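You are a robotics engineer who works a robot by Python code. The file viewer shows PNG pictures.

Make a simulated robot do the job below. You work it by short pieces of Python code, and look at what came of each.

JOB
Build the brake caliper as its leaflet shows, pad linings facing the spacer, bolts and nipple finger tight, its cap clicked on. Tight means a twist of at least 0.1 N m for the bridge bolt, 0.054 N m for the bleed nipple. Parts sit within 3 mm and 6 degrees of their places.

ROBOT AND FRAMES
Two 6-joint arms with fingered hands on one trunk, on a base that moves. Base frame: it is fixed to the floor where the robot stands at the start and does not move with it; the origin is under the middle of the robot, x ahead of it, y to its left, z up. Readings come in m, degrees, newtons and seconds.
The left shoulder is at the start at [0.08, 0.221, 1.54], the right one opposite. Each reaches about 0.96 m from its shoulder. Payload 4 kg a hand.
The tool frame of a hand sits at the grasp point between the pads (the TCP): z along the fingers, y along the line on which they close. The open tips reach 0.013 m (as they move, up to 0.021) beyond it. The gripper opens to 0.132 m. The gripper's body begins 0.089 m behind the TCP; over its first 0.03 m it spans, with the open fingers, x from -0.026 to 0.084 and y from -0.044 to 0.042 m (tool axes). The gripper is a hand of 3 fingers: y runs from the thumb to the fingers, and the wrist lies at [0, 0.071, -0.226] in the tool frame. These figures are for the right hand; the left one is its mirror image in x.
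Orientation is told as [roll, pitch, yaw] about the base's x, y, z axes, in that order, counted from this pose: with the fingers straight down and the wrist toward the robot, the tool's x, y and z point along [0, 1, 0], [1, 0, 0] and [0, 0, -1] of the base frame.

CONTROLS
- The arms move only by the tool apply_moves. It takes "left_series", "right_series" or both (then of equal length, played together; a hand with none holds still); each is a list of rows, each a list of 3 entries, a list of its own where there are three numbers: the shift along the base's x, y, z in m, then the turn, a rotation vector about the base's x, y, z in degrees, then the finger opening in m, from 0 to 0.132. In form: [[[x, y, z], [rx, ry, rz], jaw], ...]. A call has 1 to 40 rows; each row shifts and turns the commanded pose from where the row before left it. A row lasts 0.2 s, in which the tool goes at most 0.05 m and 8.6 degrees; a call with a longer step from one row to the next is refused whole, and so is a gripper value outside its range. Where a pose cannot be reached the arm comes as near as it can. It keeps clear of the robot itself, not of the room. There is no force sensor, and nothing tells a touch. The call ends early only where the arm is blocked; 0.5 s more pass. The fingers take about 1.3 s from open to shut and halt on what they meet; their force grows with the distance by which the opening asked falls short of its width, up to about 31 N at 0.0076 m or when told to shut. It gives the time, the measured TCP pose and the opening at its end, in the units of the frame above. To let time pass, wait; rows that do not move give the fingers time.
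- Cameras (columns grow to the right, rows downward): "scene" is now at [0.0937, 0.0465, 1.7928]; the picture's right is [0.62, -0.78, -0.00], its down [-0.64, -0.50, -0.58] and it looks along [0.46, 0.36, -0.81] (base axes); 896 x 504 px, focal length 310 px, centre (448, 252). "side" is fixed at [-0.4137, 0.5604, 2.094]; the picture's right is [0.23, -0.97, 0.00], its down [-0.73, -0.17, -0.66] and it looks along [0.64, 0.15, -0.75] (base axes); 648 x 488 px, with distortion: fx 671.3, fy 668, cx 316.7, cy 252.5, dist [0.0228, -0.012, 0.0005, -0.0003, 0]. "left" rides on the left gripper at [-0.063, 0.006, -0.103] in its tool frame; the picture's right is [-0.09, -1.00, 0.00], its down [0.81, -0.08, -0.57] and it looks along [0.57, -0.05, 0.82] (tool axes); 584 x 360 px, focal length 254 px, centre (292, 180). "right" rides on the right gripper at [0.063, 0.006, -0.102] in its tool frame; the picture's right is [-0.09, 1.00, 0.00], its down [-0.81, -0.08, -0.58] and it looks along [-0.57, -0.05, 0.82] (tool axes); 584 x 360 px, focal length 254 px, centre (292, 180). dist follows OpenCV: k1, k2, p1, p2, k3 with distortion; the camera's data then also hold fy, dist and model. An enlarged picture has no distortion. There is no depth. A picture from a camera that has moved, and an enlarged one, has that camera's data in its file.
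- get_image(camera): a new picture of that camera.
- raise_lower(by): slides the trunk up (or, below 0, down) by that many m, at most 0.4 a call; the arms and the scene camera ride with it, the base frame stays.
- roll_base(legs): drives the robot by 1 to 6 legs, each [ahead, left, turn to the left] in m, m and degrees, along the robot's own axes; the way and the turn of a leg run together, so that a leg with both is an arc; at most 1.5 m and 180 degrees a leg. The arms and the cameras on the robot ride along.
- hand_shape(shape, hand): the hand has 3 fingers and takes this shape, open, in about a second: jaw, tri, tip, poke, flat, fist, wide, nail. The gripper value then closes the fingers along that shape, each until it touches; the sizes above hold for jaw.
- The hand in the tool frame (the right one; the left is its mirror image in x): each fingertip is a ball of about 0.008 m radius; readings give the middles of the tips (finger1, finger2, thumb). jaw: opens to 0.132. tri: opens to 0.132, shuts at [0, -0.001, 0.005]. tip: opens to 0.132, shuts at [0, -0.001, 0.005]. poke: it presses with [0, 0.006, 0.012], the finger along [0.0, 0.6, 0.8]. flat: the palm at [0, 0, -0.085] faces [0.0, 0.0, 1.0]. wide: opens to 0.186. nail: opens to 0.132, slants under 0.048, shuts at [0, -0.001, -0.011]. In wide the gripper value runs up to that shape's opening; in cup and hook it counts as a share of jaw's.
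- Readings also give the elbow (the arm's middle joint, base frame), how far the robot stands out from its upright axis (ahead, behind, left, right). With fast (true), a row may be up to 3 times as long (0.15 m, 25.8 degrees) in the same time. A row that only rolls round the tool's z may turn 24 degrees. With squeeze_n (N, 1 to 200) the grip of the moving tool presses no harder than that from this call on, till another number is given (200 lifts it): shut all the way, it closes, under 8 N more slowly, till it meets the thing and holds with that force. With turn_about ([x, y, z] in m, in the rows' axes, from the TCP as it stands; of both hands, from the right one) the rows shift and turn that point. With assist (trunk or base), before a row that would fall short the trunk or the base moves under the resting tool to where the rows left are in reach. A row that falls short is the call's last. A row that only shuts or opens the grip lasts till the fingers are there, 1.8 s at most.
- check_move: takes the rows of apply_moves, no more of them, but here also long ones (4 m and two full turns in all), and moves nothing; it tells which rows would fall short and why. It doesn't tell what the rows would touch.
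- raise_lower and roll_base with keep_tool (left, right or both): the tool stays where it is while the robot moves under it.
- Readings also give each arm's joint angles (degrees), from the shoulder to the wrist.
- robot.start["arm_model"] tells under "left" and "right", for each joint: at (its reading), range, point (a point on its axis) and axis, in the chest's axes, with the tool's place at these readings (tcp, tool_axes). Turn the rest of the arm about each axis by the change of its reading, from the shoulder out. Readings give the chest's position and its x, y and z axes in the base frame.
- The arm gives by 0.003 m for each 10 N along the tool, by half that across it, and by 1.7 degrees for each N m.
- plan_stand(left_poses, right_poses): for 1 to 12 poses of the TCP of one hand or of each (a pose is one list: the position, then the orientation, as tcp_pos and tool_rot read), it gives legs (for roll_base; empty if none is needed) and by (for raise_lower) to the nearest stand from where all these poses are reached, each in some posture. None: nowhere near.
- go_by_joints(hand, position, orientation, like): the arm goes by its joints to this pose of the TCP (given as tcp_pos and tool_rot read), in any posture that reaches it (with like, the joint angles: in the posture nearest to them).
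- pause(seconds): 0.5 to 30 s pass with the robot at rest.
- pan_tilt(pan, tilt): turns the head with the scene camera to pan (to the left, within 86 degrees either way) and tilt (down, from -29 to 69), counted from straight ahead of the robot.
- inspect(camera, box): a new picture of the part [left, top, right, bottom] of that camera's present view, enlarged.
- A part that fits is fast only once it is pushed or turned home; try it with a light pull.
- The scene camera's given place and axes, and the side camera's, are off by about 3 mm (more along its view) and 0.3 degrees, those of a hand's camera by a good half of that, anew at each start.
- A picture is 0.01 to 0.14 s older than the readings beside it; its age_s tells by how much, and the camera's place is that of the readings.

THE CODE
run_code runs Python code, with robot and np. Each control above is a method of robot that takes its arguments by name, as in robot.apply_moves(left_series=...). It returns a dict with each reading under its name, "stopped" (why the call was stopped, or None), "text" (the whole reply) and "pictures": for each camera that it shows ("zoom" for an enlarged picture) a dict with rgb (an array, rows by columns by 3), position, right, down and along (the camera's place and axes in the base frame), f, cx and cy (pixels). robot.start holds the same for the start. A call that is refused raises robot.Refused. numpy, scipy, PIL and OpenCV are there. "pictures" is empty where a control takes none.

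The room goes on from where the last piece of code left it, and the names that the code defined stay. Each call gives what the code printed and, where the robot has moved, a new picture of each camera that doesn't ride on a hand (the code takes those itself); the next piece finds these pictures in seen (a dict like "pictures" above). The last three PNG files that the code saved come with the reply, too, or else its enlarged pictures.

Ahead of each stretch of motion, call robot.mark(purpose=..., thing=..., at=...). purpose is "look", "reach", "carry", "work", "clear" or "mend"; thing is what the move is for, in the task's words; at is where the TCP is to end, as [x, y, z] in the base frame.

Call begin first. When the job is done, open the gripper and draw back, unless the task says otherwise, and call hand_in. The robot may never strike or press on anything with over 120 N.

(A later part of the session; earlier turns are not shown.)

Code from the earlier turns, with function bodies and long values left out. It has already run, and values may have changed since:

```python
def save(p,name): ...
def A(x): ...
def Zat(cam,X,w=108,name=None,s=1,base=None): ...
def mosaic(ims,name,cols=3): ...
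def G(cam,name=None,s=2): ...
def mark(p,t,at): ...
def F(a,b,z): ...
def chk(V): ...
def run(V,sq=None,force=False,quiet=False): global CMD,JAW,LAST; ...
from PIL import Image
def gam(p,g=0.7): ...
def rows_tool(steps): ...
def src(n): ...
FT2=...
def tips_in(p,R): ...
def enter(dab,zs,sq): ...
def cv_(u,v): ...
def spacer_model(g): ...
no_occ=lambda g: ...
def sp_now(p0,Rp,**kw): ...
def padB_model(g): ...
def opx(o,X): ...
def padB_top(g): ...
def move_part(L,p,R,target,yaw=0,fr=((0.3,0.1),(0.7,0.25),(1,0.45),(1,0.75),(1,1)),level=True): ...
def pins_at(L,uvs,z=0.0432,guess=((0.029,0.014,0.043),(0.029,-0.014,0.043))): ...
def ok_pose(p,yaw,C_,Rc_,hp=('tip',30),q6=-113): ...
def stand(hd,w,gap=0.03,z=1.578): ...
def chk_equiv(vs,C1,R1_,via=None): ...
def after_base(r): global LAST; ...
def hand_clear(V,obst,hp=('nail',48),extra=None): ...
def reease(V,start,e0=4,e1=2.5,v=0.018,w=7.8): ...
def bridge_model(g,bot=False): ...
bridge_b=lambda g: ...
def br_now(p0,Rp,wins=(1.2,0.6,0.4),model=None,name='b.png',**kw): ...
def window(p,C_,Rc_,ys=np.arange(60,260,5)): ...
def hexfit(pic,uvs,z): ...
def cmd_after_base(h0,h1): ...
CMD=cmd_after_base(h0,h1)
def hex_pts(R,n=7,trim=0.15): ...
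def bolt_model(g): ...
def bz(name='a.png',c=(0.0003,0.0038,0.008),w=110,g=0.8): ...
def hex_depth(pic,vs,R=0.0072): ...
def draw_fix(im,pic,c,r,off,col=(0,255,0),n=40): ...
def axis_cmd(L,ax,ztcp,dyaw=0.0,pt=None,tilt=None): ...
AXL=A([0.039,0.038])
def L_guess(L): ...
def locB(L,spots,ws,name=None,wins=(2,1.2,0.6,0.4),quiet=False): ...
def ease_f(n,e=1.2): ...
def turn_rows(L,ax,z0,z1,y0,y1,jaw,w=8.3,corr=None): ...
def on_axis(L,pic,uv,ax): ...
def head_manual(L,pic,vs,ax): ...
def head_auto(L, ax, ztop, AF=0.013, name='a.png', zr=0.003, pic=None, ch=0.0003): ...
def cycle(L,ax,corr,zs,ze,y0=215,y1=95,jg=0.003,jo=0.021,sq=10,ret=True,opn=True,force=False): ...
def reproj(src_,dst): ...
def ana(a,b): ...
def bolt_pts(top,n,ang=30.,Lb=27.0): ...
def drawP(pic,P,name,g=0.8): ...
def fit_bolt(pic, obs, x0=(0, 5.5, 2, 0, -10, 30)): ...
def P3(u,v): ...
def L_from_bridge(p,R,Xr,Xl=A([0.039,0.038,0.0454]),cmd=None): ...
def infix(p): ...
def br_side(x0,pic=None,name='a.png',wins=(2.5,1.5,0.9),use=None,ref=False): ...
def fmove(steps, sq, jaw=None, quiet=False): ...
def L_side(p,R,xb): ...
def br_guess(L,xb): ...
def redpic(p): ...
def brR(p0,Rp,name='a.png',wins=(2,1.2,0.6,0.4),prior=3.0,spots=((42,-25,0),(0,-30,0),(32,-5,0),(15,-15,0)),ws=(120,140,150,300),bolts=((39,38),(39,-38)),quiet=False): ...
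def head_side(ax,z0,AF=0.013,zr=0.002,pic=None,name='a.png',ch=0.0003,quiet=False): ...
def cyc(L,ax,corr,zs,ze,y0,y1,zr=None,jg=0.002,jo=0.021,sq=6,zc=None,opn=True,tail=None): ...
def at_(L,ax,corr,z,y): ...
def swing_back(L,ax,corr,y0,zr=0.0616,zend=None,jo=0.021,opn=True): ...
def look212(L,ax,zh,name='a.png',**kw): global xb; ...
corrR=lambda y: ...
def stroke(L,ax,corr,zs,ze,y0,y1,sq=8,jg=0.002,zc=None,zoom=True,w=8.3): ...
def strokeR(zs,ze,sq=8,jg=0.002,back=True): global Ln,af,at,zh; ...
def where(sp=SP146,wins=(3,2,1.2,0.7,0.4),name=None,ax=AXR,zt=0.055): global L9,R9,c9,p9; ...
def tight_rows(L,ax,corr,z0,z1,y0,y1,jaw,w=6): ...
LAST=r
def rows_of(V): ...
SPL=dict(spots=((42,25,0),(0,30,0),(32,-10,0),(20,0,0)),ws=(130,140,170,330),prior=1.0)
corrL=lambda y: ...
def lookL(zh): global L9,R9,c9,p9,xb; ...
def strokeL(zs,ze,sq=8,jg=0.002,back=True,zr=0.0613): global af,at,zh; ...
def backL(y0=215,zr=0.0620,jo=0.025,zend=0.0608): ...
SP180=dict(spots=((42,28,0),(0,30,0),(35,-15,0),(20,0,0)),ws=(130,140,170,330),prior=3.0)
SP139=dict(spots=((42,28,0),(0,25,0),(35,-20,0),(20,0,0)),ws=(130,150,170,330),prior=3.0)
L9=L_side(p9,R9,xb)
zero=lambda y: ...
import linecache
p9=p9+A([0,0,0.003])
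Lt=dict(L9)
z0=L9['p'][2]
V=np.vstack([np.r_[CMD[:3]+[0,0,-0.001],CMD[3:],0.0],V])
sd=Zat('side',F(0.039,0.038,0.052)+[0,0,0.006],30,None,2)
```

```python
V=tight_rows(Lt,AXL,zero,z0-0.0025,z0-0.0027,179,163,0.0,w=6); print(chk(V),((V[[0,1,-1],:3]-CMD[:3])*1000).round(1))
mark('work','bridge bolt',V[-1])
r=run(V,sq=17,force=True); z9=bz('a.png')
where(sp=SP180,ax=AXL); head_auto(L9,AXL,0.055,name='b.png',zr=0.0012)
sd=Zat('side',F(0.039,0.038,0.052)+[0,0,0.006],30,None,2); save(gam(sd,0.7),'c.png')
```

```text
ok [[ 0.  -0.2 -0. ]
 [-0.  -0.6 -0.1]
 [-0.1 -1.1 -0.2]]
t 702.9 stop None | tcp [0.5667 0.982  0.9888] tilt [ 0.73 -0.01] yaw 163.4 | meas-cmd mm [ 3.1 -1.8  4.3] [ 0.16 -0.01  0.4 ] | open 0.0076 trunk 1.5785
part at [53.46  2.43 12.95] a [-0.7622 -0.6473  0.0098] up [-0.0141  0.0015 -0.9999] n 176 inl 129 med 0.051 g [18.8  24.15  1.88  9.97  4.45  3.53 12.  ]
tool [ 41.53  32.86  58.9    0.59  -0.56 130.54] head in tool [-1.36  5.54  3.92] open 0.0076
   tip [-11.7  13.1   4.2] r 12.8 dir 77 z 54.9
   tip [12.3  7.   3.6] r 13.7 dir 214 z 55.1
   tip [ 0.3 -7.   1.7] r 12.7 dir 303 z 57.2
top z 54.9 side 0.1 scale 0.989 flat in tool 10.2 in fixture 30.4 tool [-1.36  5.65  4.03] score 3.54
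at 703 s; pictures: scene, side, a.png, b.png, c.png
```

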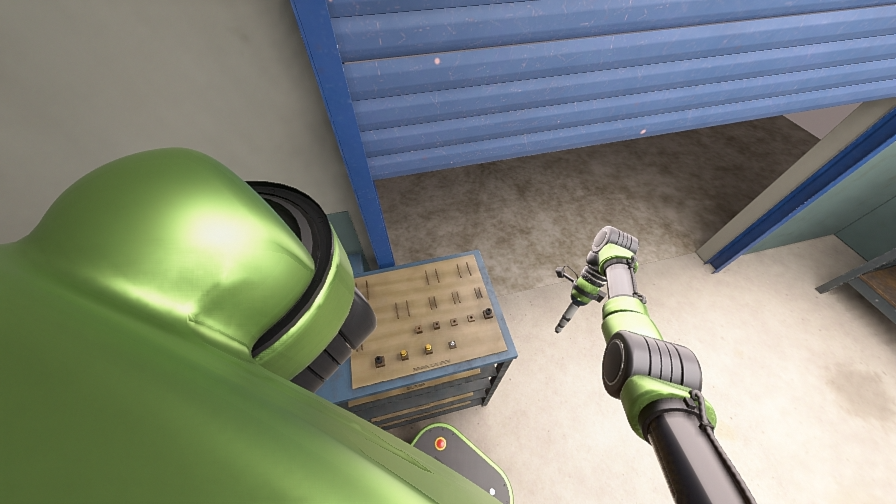

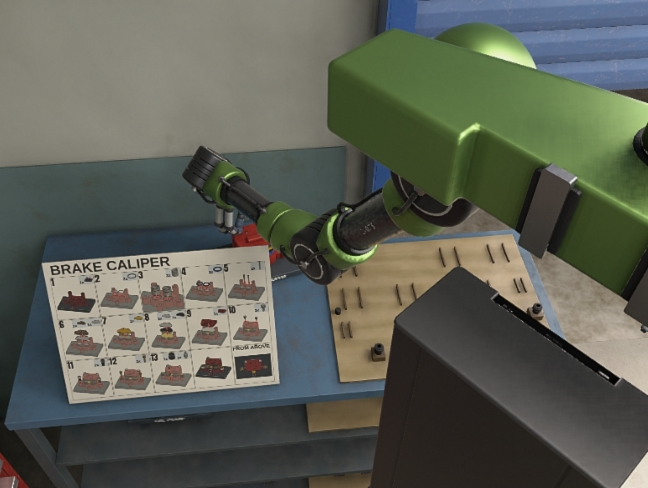

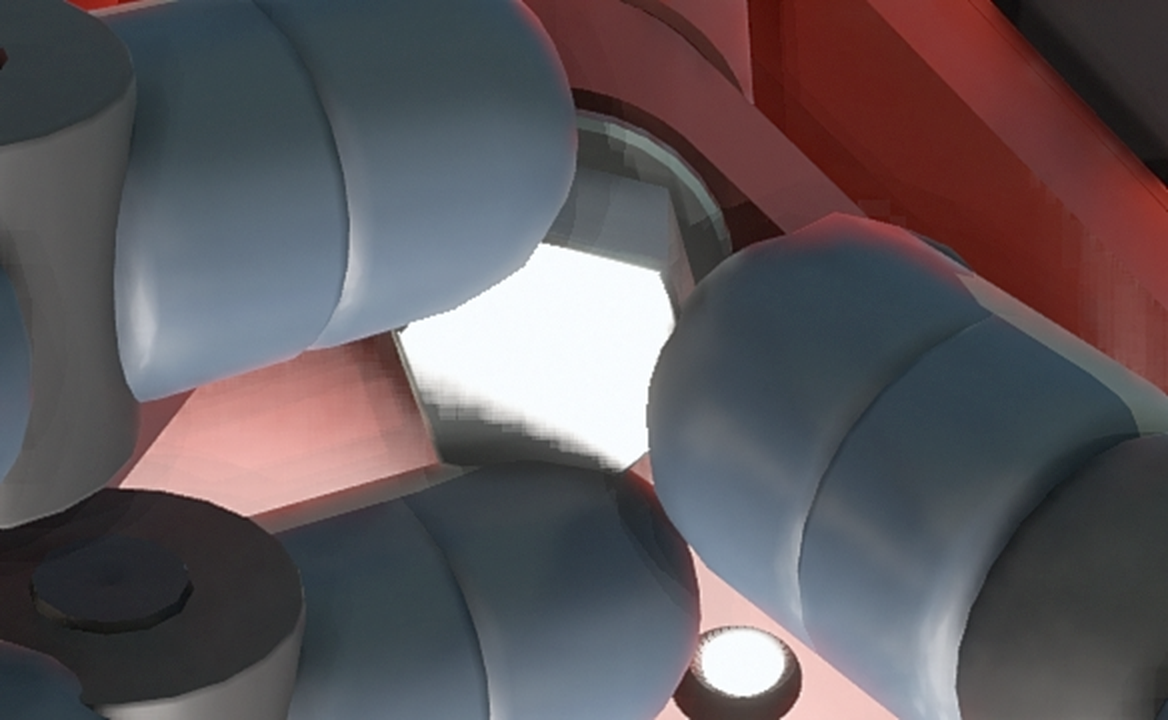

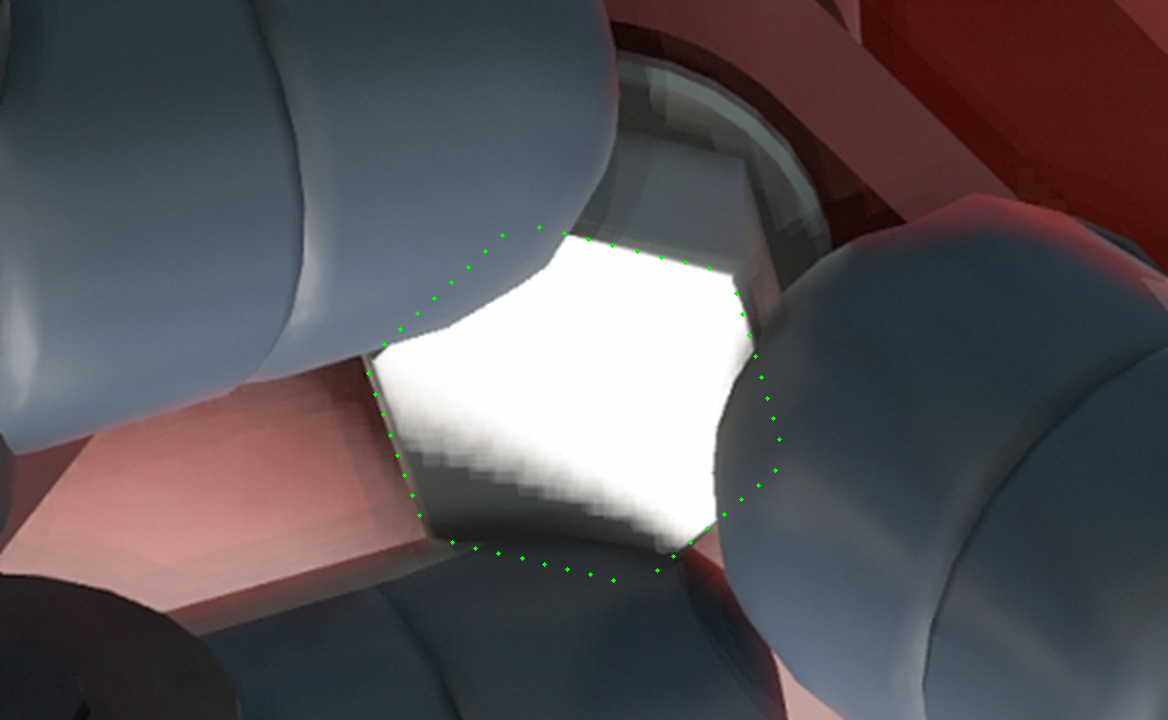

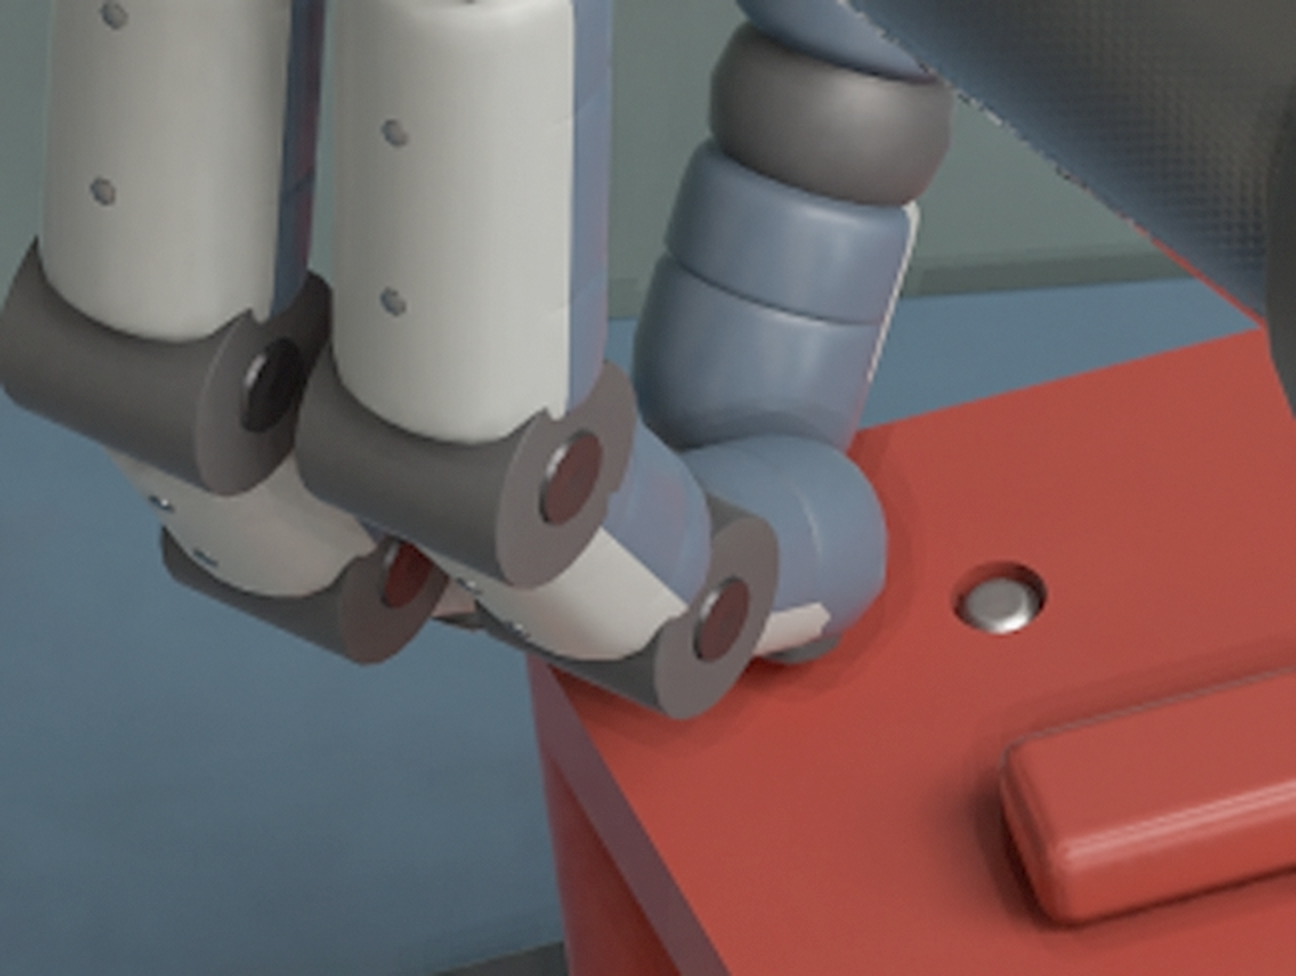

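```python
V=tight_rows(Lt,AXL,zero,z0-0.0027,z0-0.0029,163,136,0.0,w=6); print(chk(V),((V[[0,1,-1],:3]-CMD[:3])*1000).round(1))
mark('work','bridge bolt',V[-1])
r=run(V,sq=18,force=True); z9=bz('a.png')
where(sp=SP139,ax=AXL); head_auto(L9,AXL,0.055,name='b.png',zr=0.0012)
sd=Zat('side',F(0.039,0.038,0.052)+[0,0,0.006],30,None,2); save(gam(sd,0.7),'c.png')
```

```text
ok [[-0.1 -0.2 -0. ]
 [-0.2 -0.6 -0.1]
 [-0.9 -1.7 -0.2]]
t 704.6 stop None | tcp [0.5653 0.9811 0.9872] tilt [ 0.71 -0.13] yaw 136.2 | meas-cmd mm [ 2.6 -1.   2.9] [0.2  0.13 0.2 ] | open 0.0063 trunk 1.5789
part at [ 47.27 -22.24  12.01] a [-0.9735 -0.2282  0.0131] up [-0.0143  0.0039 -0.9999] n 128 inl 98 med 0.063 g [18.8  24.15  1.88  9.97  4.45  3.53 12.  ]
tool [ 40.12  32.6   57.97   0.41  -0.75 103.39] head in tool [-0.11  5.5   3.  ] open 0.0063
   tip [-11.6  10.9   4.1] r 12.7 dir 39 z 54.1
   tip [12.3  0.6  0. ] r 13.4 dir 215 z 57.8
   tip [ 0.7 -4.4  0.6] r 9.9 dir 278 z 57.3
top z 55.07 side 0.22 scale 0.979 flat in tool 42.7 in fixture 30.7 tool [-0.12  5.72  2.92] score 2.71
at 705 s; pictures: scene, side, a.png, b.png, c.png
```

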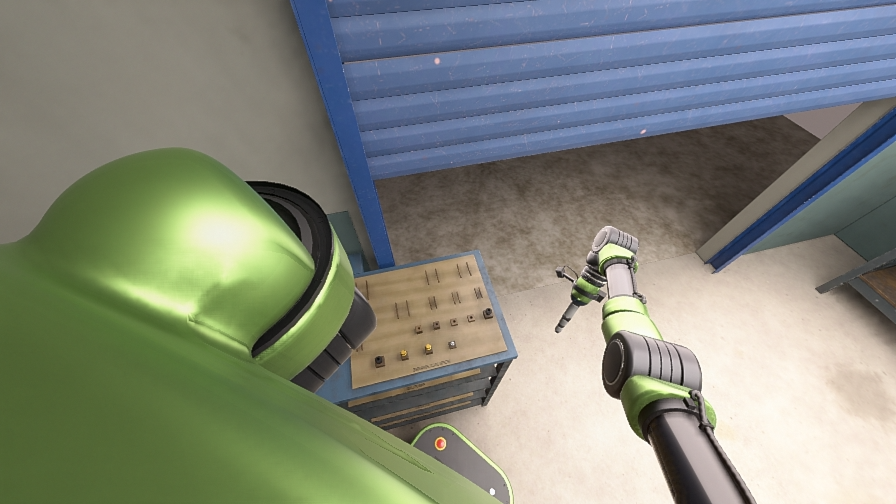

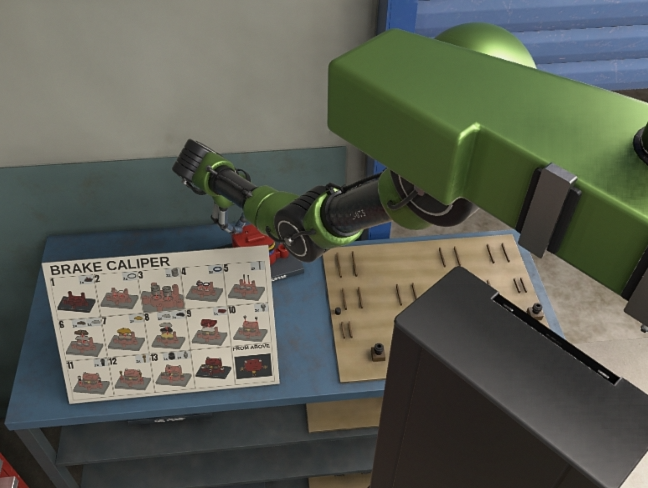

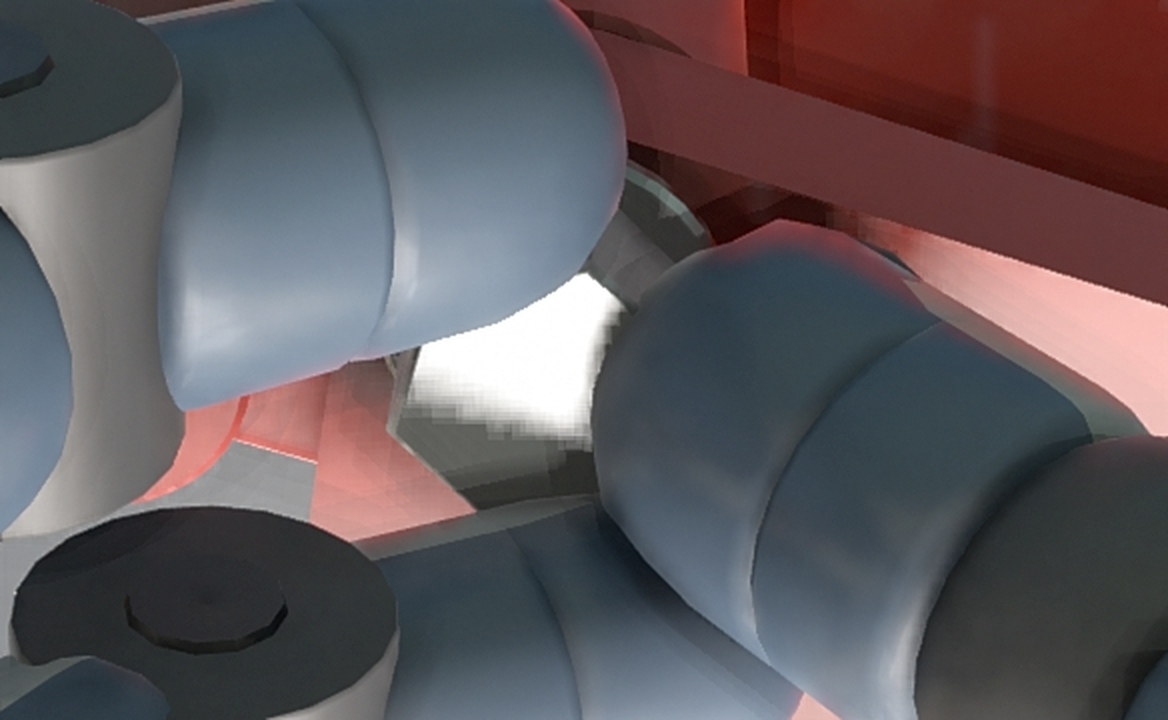

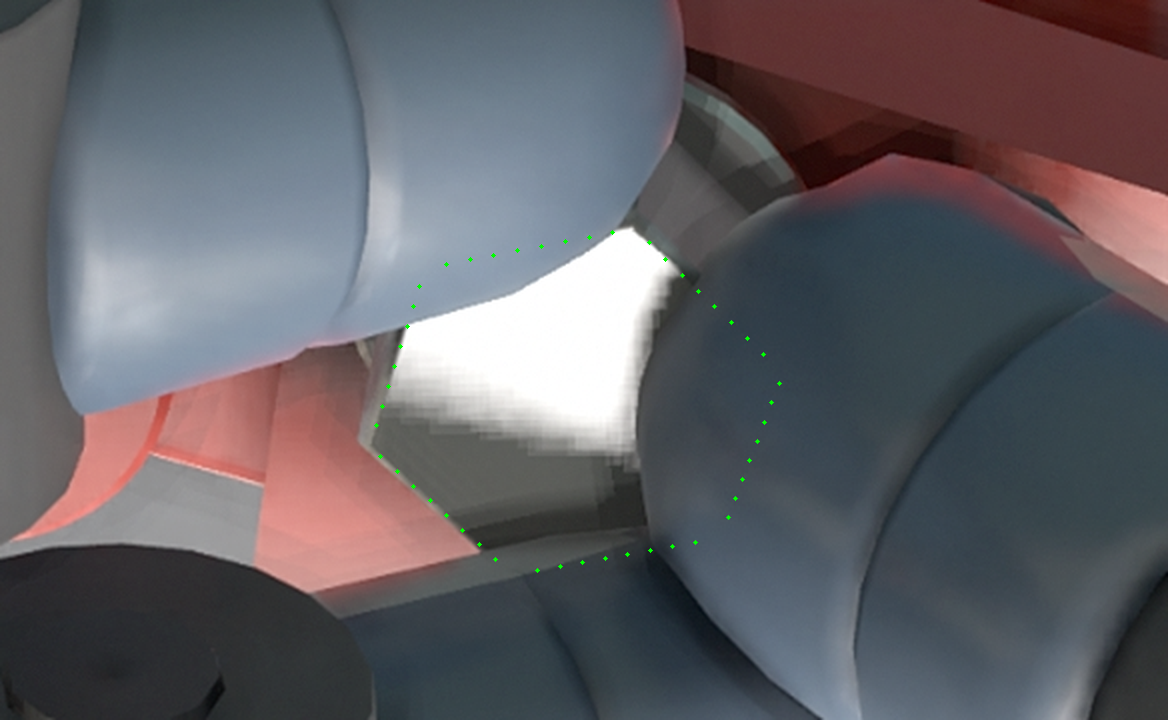

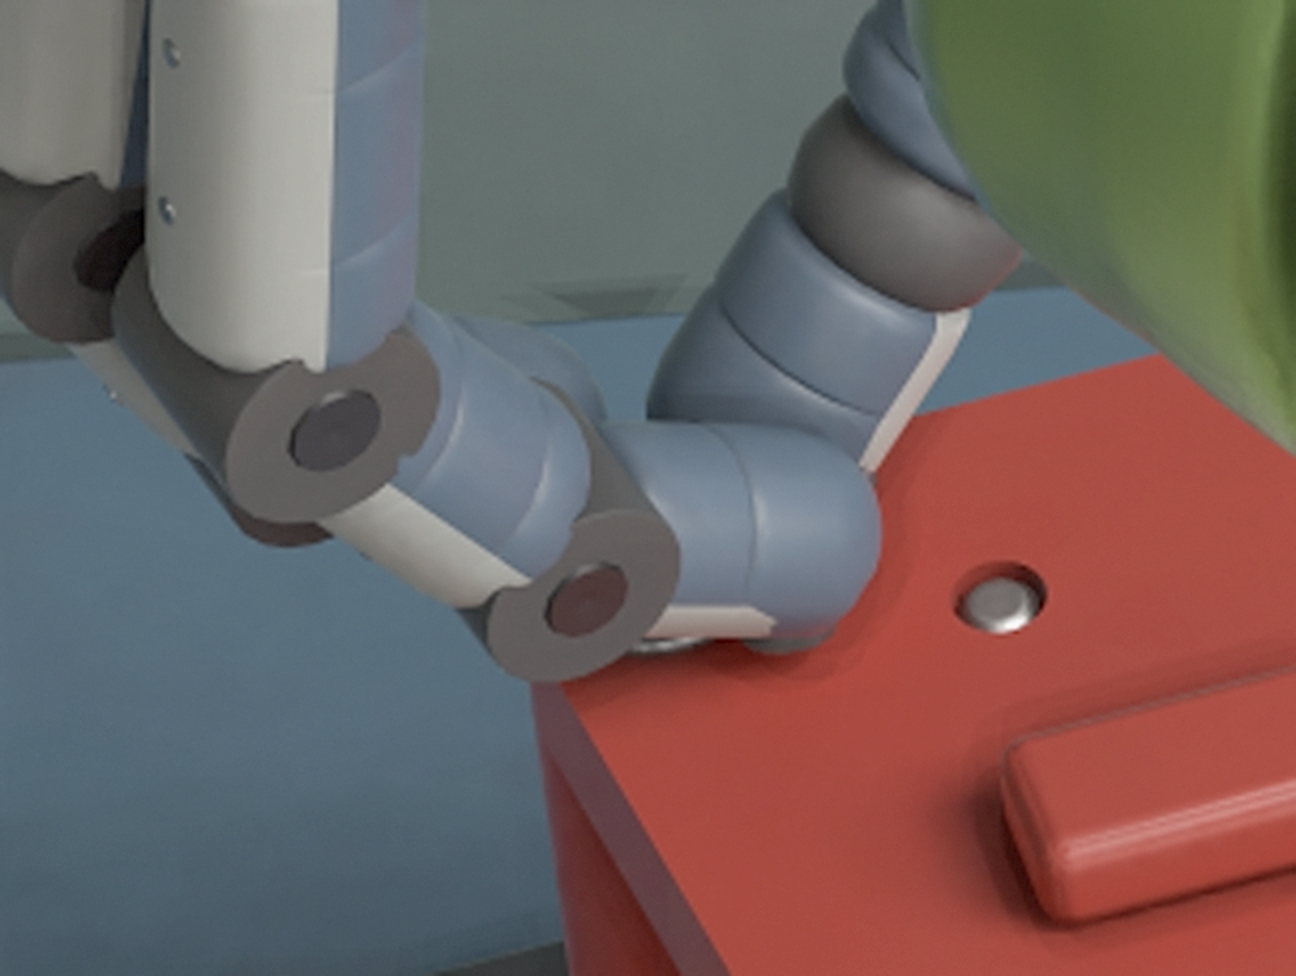

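```python
a=robot.inspect(camera='side',box=[62,350,170,410])['pictures']['zoom']; Image.fromarray(a['rgb']).resize((1296,int(1296*a['rgb'].shape[0]/a['rgb'].shape[1]))).save('a.png')
a=robot.inspect(camera='side',box=[150,338,280,400])['pictures']['zoom']; Image.fromarray(a['rgb']).resize((1296,int(1296*a['rgb'].shape[0]/a['rgb'].shape[1]))).save('b.png')
a=robot.inspect(camera='scene',box=[350,290,505,380])['pictures']['zoom']; Image.fromarray(a['rgb']).resize((1296,int(1296*a['rgb'].shape[0]/a['rgb'].shape[1]))).save('c.png')
```

```text
at 705 s; pictures: a.png, b.png, c.png
```

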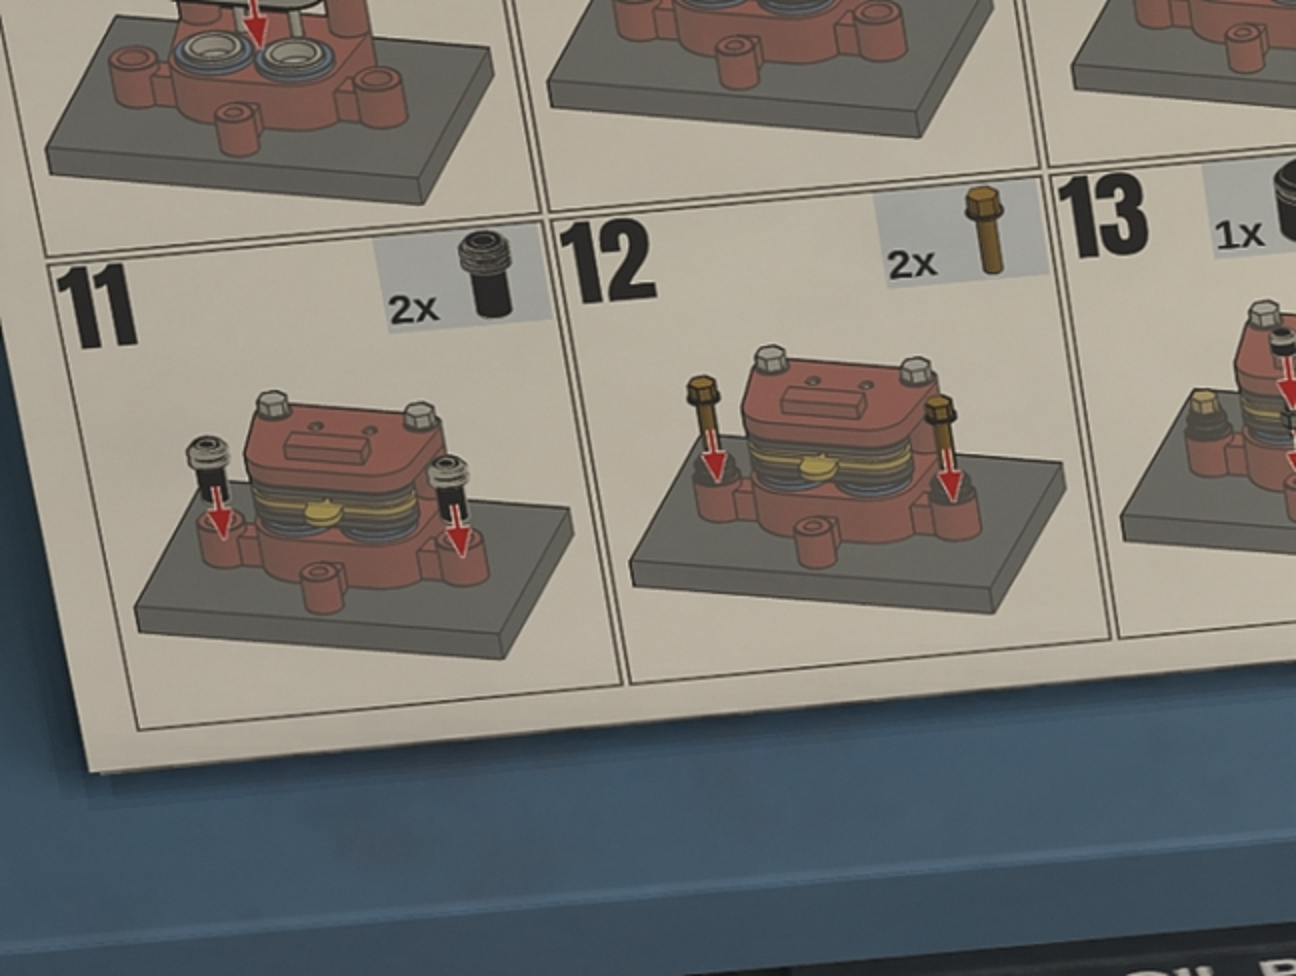

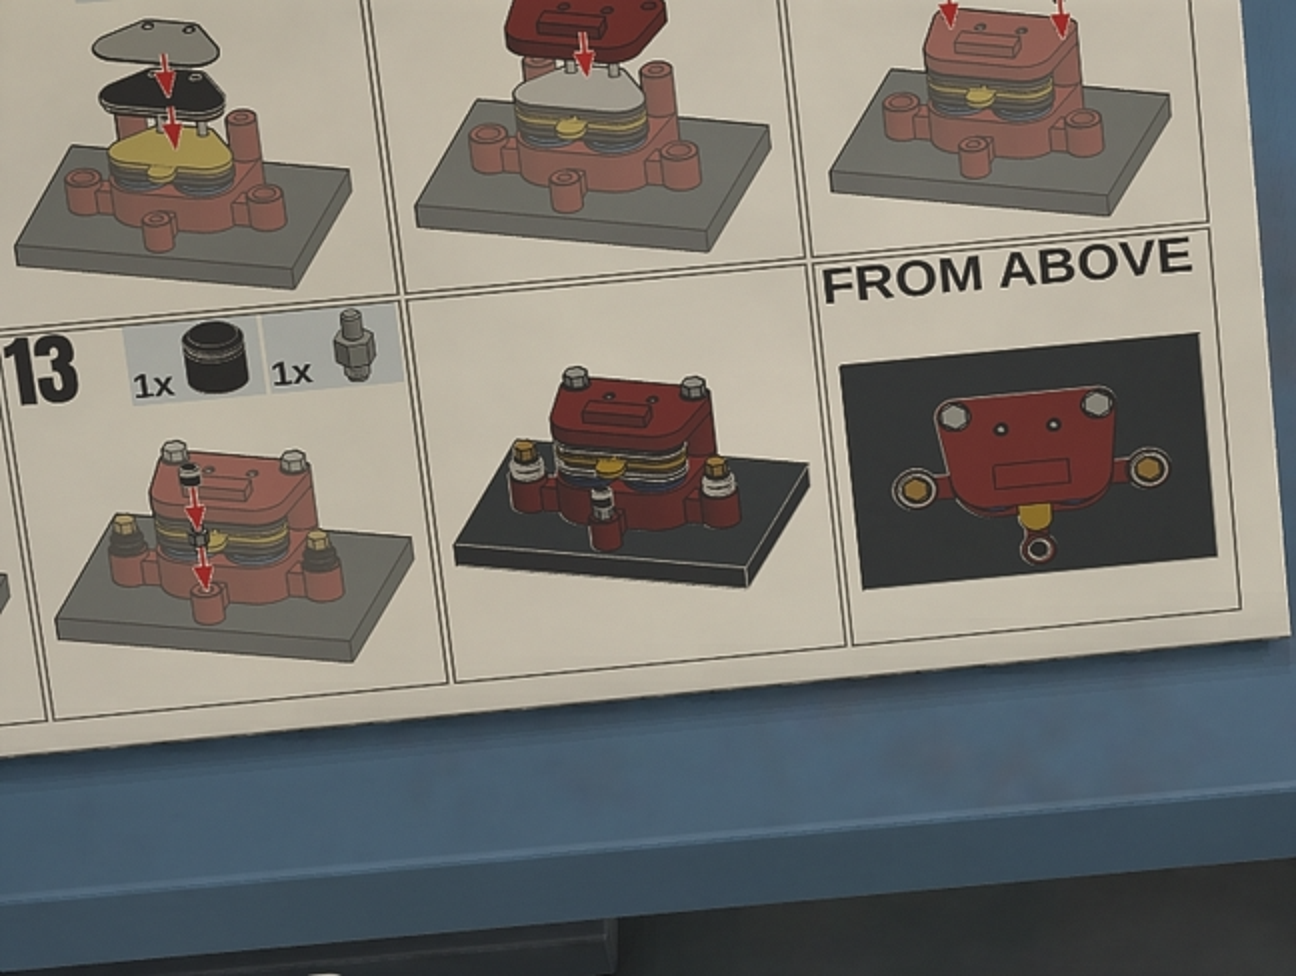

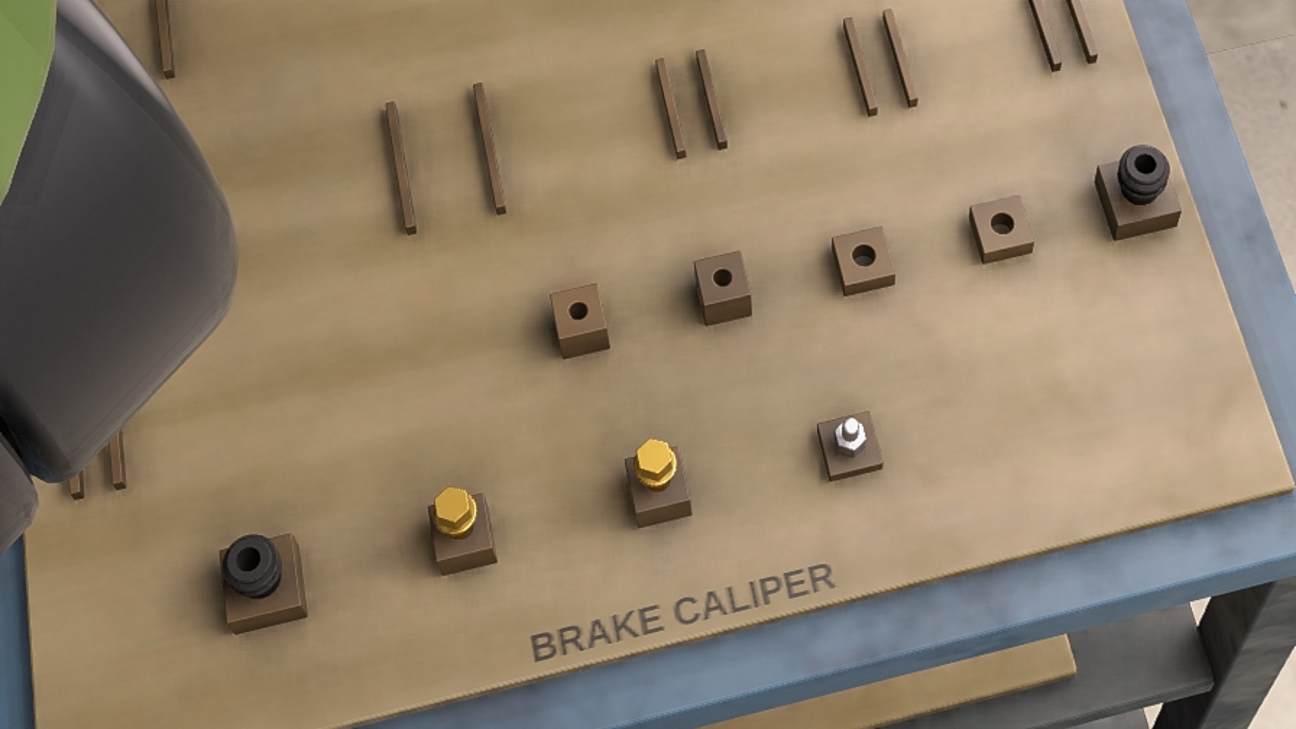

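```python
PARTS={'sl1':(0.360,0.614),'sl2':(0.542,0.297),'gp1':(0.385,0.544),'gp2':(0.409,0.474),'nip':(0.431,0.404),'cap':(0.451,0.719)}
bs=G('side'); bc=G('scene'); ims=[]; ZS={}
for k in ('sl1','sl2','cap'):
    z=Zat('side',np.r_[PARTS[k],0.915],40,None,1,base=bs); ZS[k,'side']=z; ims.append(gam(z,0.6)['rgb'])
mosaic(ims,'a.png',cols=2)
ims=[]
for k in ('sl1','sl2','gp1','gp2','nip'):
    z=Zat('scene',np.r_[PARTS[k],0.915],36,None,1,base=bc); ZS[k,'scene']=z; ims.append(gam(z,0.6)['rgb'])
mosaic(ims,'b.png',cols=2)
a=robot.inspect(camera='side',box=[88,364,148,380])['pictures']['zoom']; 
b=robot.inspect(camera='side',box=[155,352,200,372])['pictures']['zoom']
mosaic([a['rgb'],b['rgb']],'c.png',cols=2)
print(ims[0].shape)
```

```text
(504, 896, 3)
at 705 s; pictures: a.png, b.png, c.png
```

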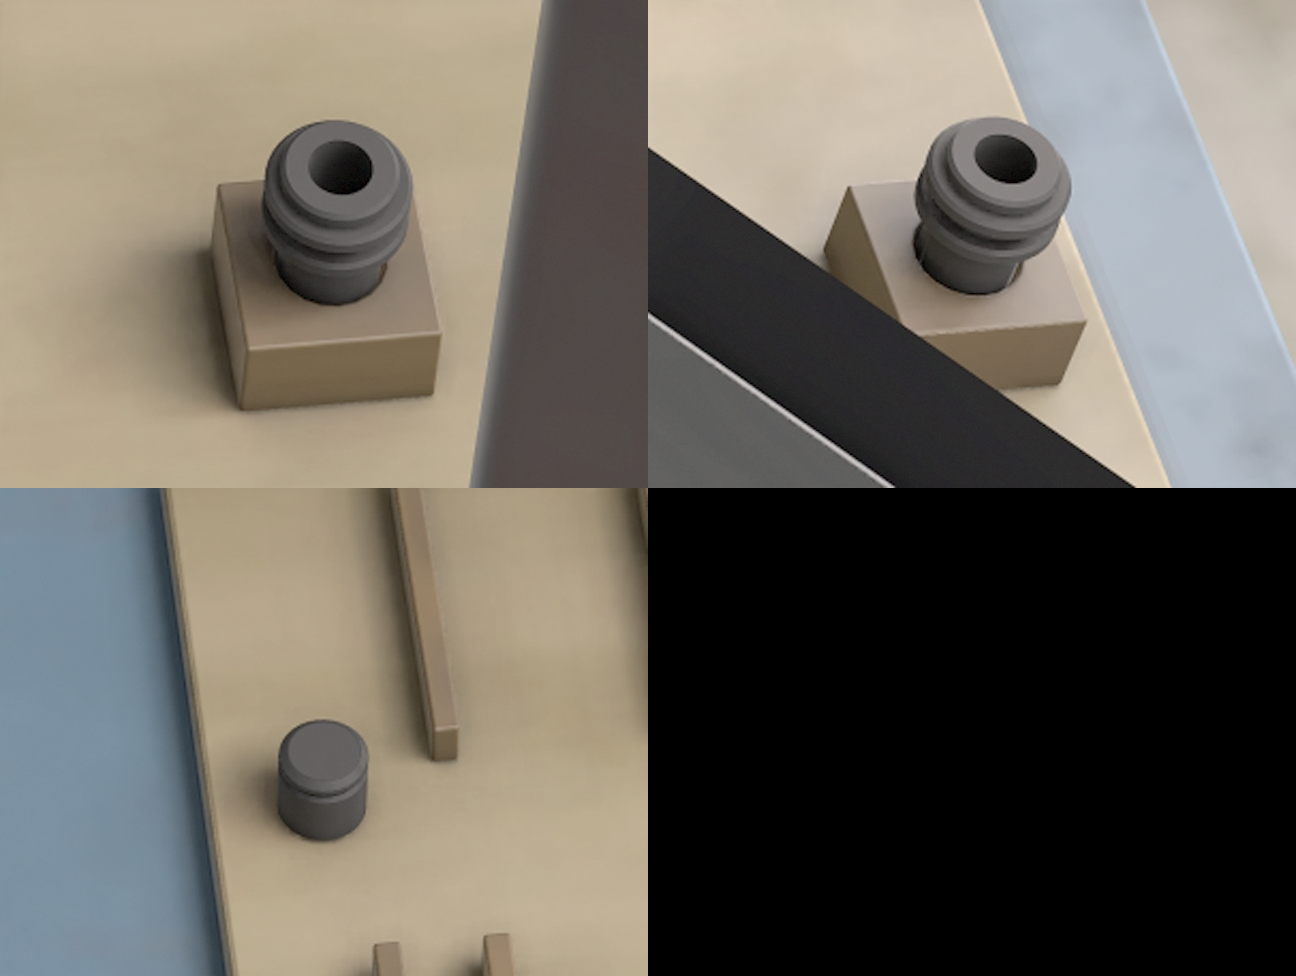

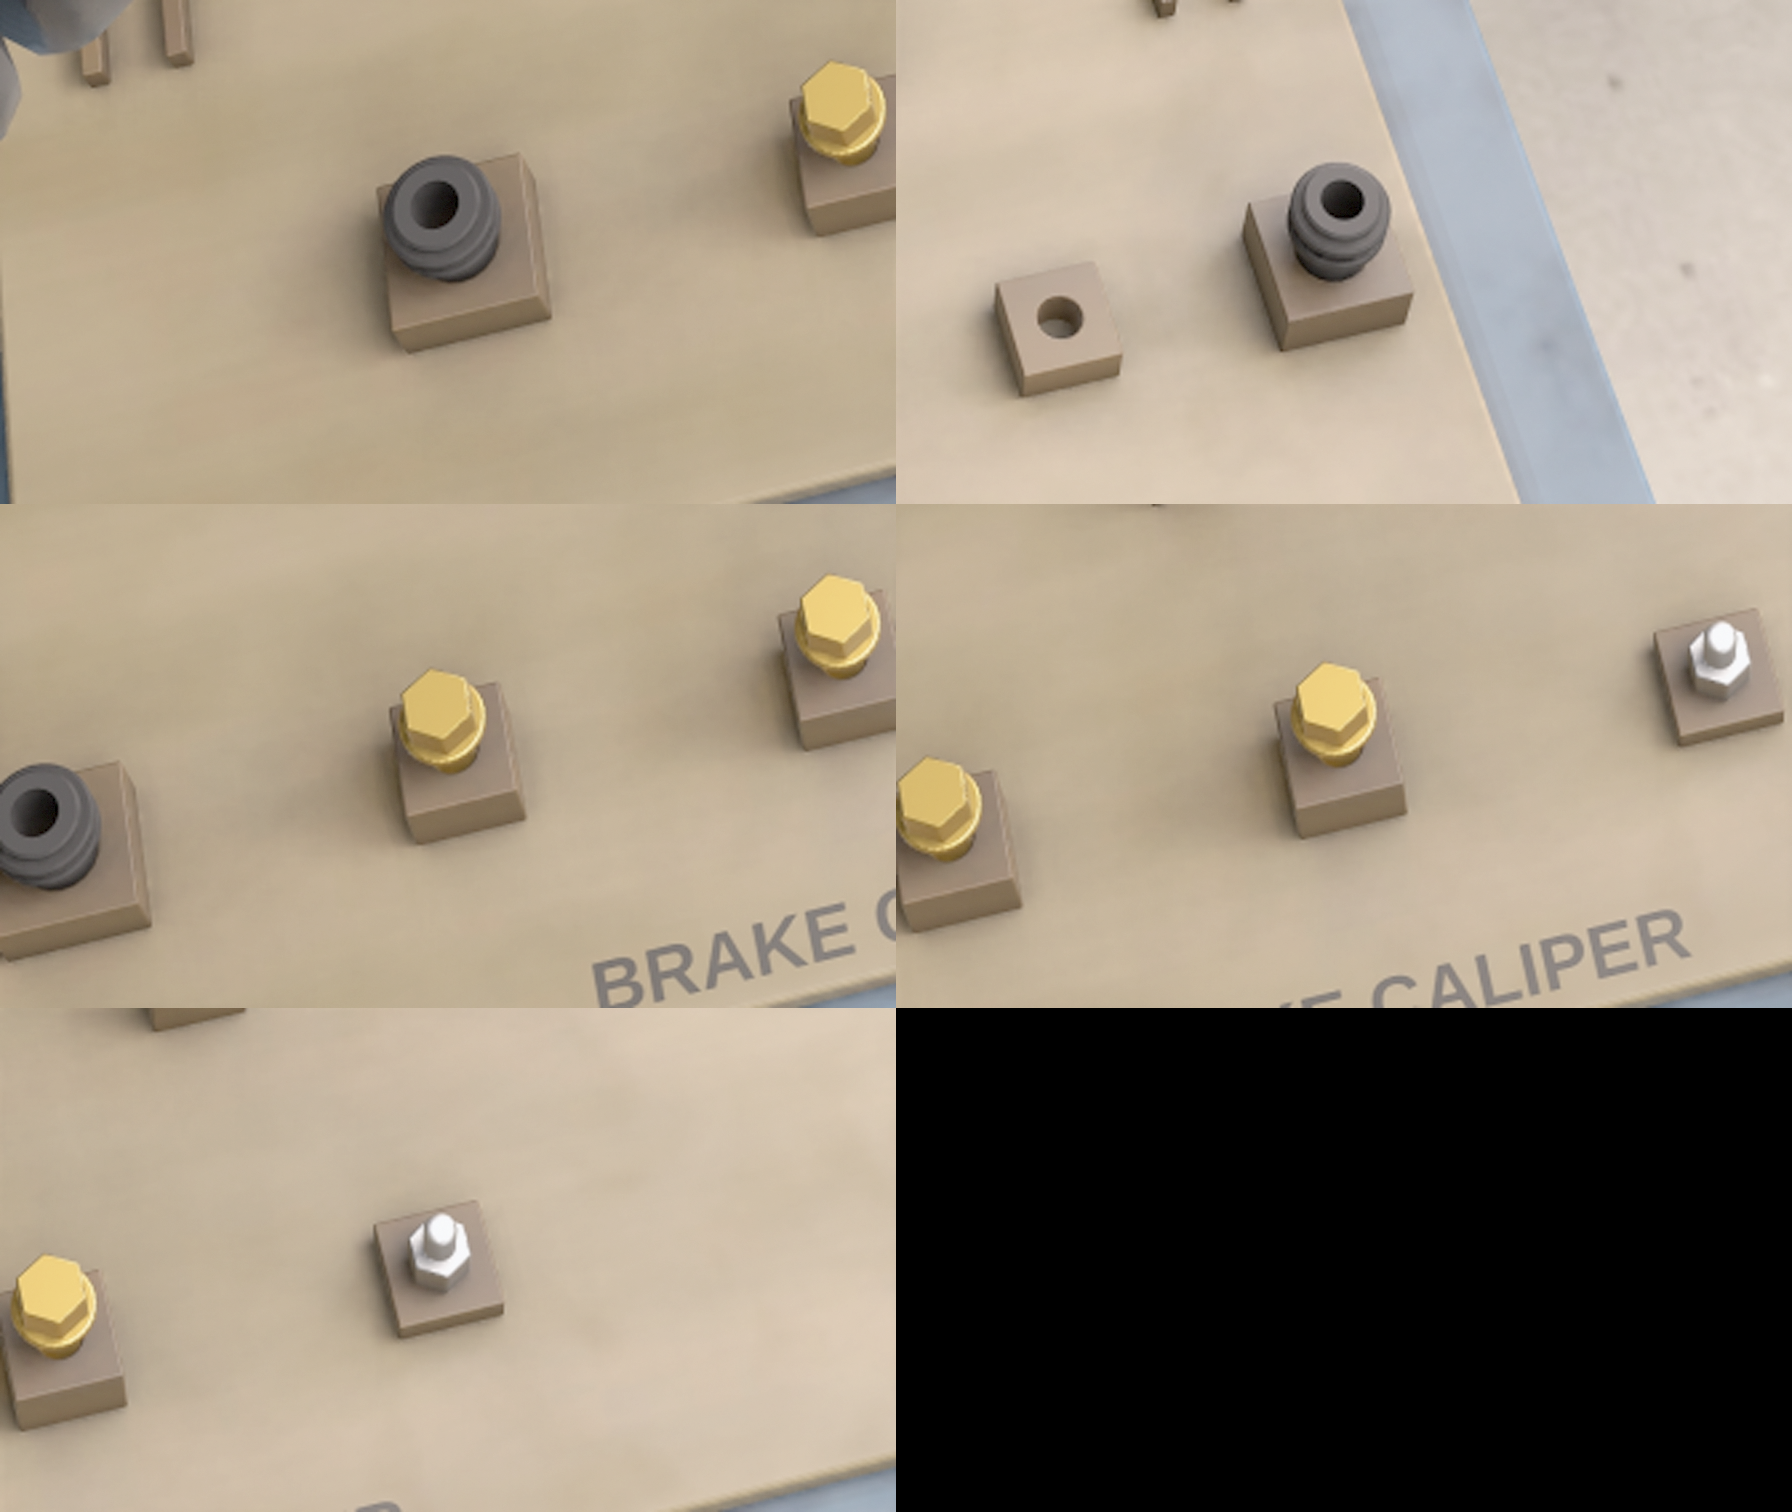

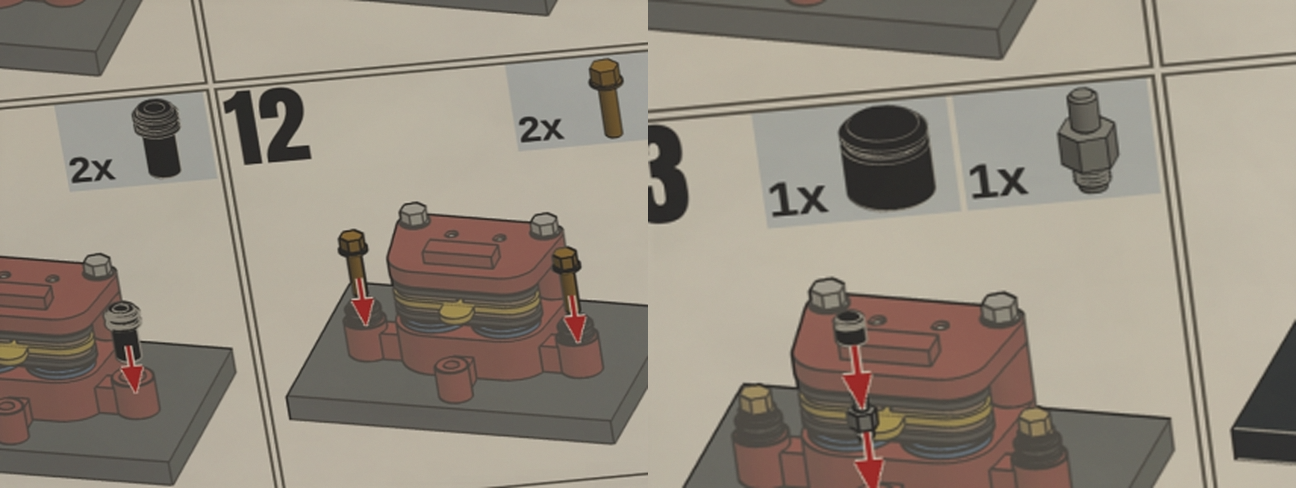

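```python
ks=sorted([k for k in linecache.cache if k.startswith('code')],key=lambda s:int(s[4:]))
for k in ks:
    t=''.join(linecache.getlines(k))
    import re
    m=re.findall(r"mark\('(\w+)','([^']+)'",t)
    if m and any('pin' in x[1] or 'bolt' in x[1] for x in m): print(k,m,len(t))
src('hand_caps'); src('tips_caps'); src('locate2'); print(FT2)
```

```text
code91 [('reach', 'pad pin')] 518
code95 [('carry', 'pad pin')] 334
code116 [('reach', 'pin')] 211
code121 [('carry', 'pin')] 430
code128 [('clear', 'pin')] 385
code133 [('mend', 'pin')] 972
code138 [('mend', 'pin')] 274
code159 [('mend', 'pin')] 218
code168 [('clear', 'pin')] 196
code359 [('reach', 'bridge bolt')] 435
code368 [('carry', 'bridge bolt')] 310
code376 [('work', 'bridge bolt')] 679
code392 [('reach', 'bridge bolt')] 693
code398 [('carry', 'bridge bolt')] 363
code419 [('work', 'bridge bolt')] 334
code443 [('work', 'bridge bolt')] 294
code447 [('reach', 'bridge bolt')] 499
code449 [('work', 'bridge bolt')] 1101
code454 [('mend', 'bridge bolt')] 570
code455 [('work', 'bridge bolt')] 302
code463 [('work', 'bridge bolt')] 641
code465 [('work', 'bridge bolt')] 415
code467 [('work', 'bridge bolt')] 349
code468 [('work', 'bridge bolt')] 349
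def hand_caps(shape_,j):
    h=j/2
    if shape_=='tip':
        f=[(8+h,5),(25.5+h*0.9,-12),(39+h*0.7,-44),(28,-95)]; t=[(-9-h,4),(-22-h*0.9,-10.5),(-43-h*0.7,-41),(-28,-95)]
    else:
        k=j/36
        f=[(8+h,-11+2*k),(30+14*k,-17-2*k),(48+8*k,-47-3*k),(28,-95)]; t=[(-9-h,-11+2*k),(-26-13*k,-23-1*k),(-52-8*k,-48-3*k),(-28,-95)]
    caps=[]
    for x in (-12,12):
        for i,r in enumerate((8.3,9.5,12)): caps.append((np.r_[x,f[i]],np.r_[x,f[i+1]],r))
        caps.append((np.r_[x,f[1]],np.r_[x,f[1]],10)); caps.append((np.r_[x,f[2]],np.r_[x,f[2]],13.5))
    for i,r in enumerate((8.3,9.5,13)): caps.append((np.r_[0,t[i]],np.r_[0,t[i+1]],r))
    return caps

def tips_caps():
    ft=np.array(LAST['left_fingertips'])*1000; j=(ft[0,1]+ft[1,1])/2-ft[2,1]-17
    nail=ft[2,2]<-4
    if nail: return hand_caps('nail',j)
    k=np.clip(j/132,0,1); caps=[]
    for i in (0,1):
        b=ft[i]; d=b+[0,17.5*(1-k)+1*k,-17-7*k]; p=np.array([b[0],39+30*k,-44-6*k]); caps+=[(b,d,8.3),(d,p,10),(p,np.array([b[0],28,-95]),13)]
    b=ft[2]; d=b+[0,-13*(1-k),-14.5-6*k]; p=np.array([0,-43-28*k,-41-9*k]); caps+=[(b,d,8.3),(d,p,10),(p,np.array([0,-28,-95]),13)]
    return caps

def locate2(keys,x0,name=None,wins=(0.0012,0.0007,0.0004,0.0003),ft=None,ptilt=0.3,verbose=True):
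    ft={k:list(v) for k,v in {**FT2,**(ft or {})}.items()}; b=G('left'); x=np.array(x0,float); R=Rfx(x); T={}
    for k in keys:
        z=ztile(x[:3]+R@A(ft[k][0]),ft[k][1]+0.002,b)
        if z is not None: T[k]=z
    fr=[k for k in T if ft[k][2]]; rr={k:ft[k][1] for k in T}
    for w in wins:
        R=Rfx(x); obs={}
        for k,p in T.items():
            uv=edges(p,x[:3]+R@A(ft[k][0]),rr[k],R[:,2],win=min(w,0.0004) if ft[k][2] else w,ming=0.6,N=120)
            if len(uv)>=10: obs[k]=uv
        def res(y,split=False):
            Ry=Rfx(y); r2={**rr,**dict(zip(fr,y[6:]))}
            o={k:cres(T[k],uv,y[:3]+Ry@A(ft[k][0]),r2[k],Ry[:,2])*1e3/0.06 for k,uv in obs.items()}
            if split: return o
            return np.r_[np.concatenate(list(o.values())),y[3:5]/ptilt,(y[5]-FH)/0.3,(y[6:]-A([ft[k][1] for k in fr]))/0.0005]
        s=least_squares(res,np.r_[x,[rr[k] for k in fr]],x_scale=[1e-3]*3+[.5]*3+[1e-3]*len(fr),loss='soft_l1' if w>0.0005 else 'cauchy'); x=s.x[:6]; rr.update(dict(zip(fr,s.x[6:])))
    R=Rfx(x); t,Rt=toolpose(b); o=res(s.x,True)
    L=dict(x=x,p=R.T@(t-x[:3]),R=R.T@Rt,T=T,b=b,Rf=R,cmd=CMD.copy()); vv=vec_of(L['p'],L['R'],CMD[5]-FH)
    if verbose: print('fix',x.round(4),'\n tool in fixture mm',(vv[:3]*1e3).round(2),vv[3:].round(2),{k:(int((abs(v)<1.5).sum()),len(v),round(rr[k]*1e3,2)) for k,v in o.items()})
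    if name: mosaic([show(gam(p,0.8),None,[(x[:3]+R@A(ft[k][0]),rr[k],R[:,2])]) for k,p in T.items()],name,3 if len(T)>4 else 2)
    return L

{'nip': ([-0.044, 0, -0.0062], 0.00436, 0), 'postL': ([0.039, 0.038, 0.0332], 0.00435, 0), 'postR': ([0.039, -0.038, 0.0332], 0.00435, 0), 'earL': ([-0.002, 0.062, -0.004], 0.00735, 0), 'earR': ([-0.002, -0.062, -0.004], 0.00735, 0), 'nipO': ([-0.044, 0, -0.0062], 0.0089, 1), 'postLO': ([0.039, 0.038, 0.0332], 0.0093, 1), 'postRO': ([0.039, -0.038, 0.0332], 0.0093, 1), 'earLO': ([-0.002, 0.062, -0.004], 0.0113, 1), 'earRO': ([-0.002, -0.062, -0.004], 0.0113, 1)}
at 705 s; pictures: none, as the robot has not moved
```

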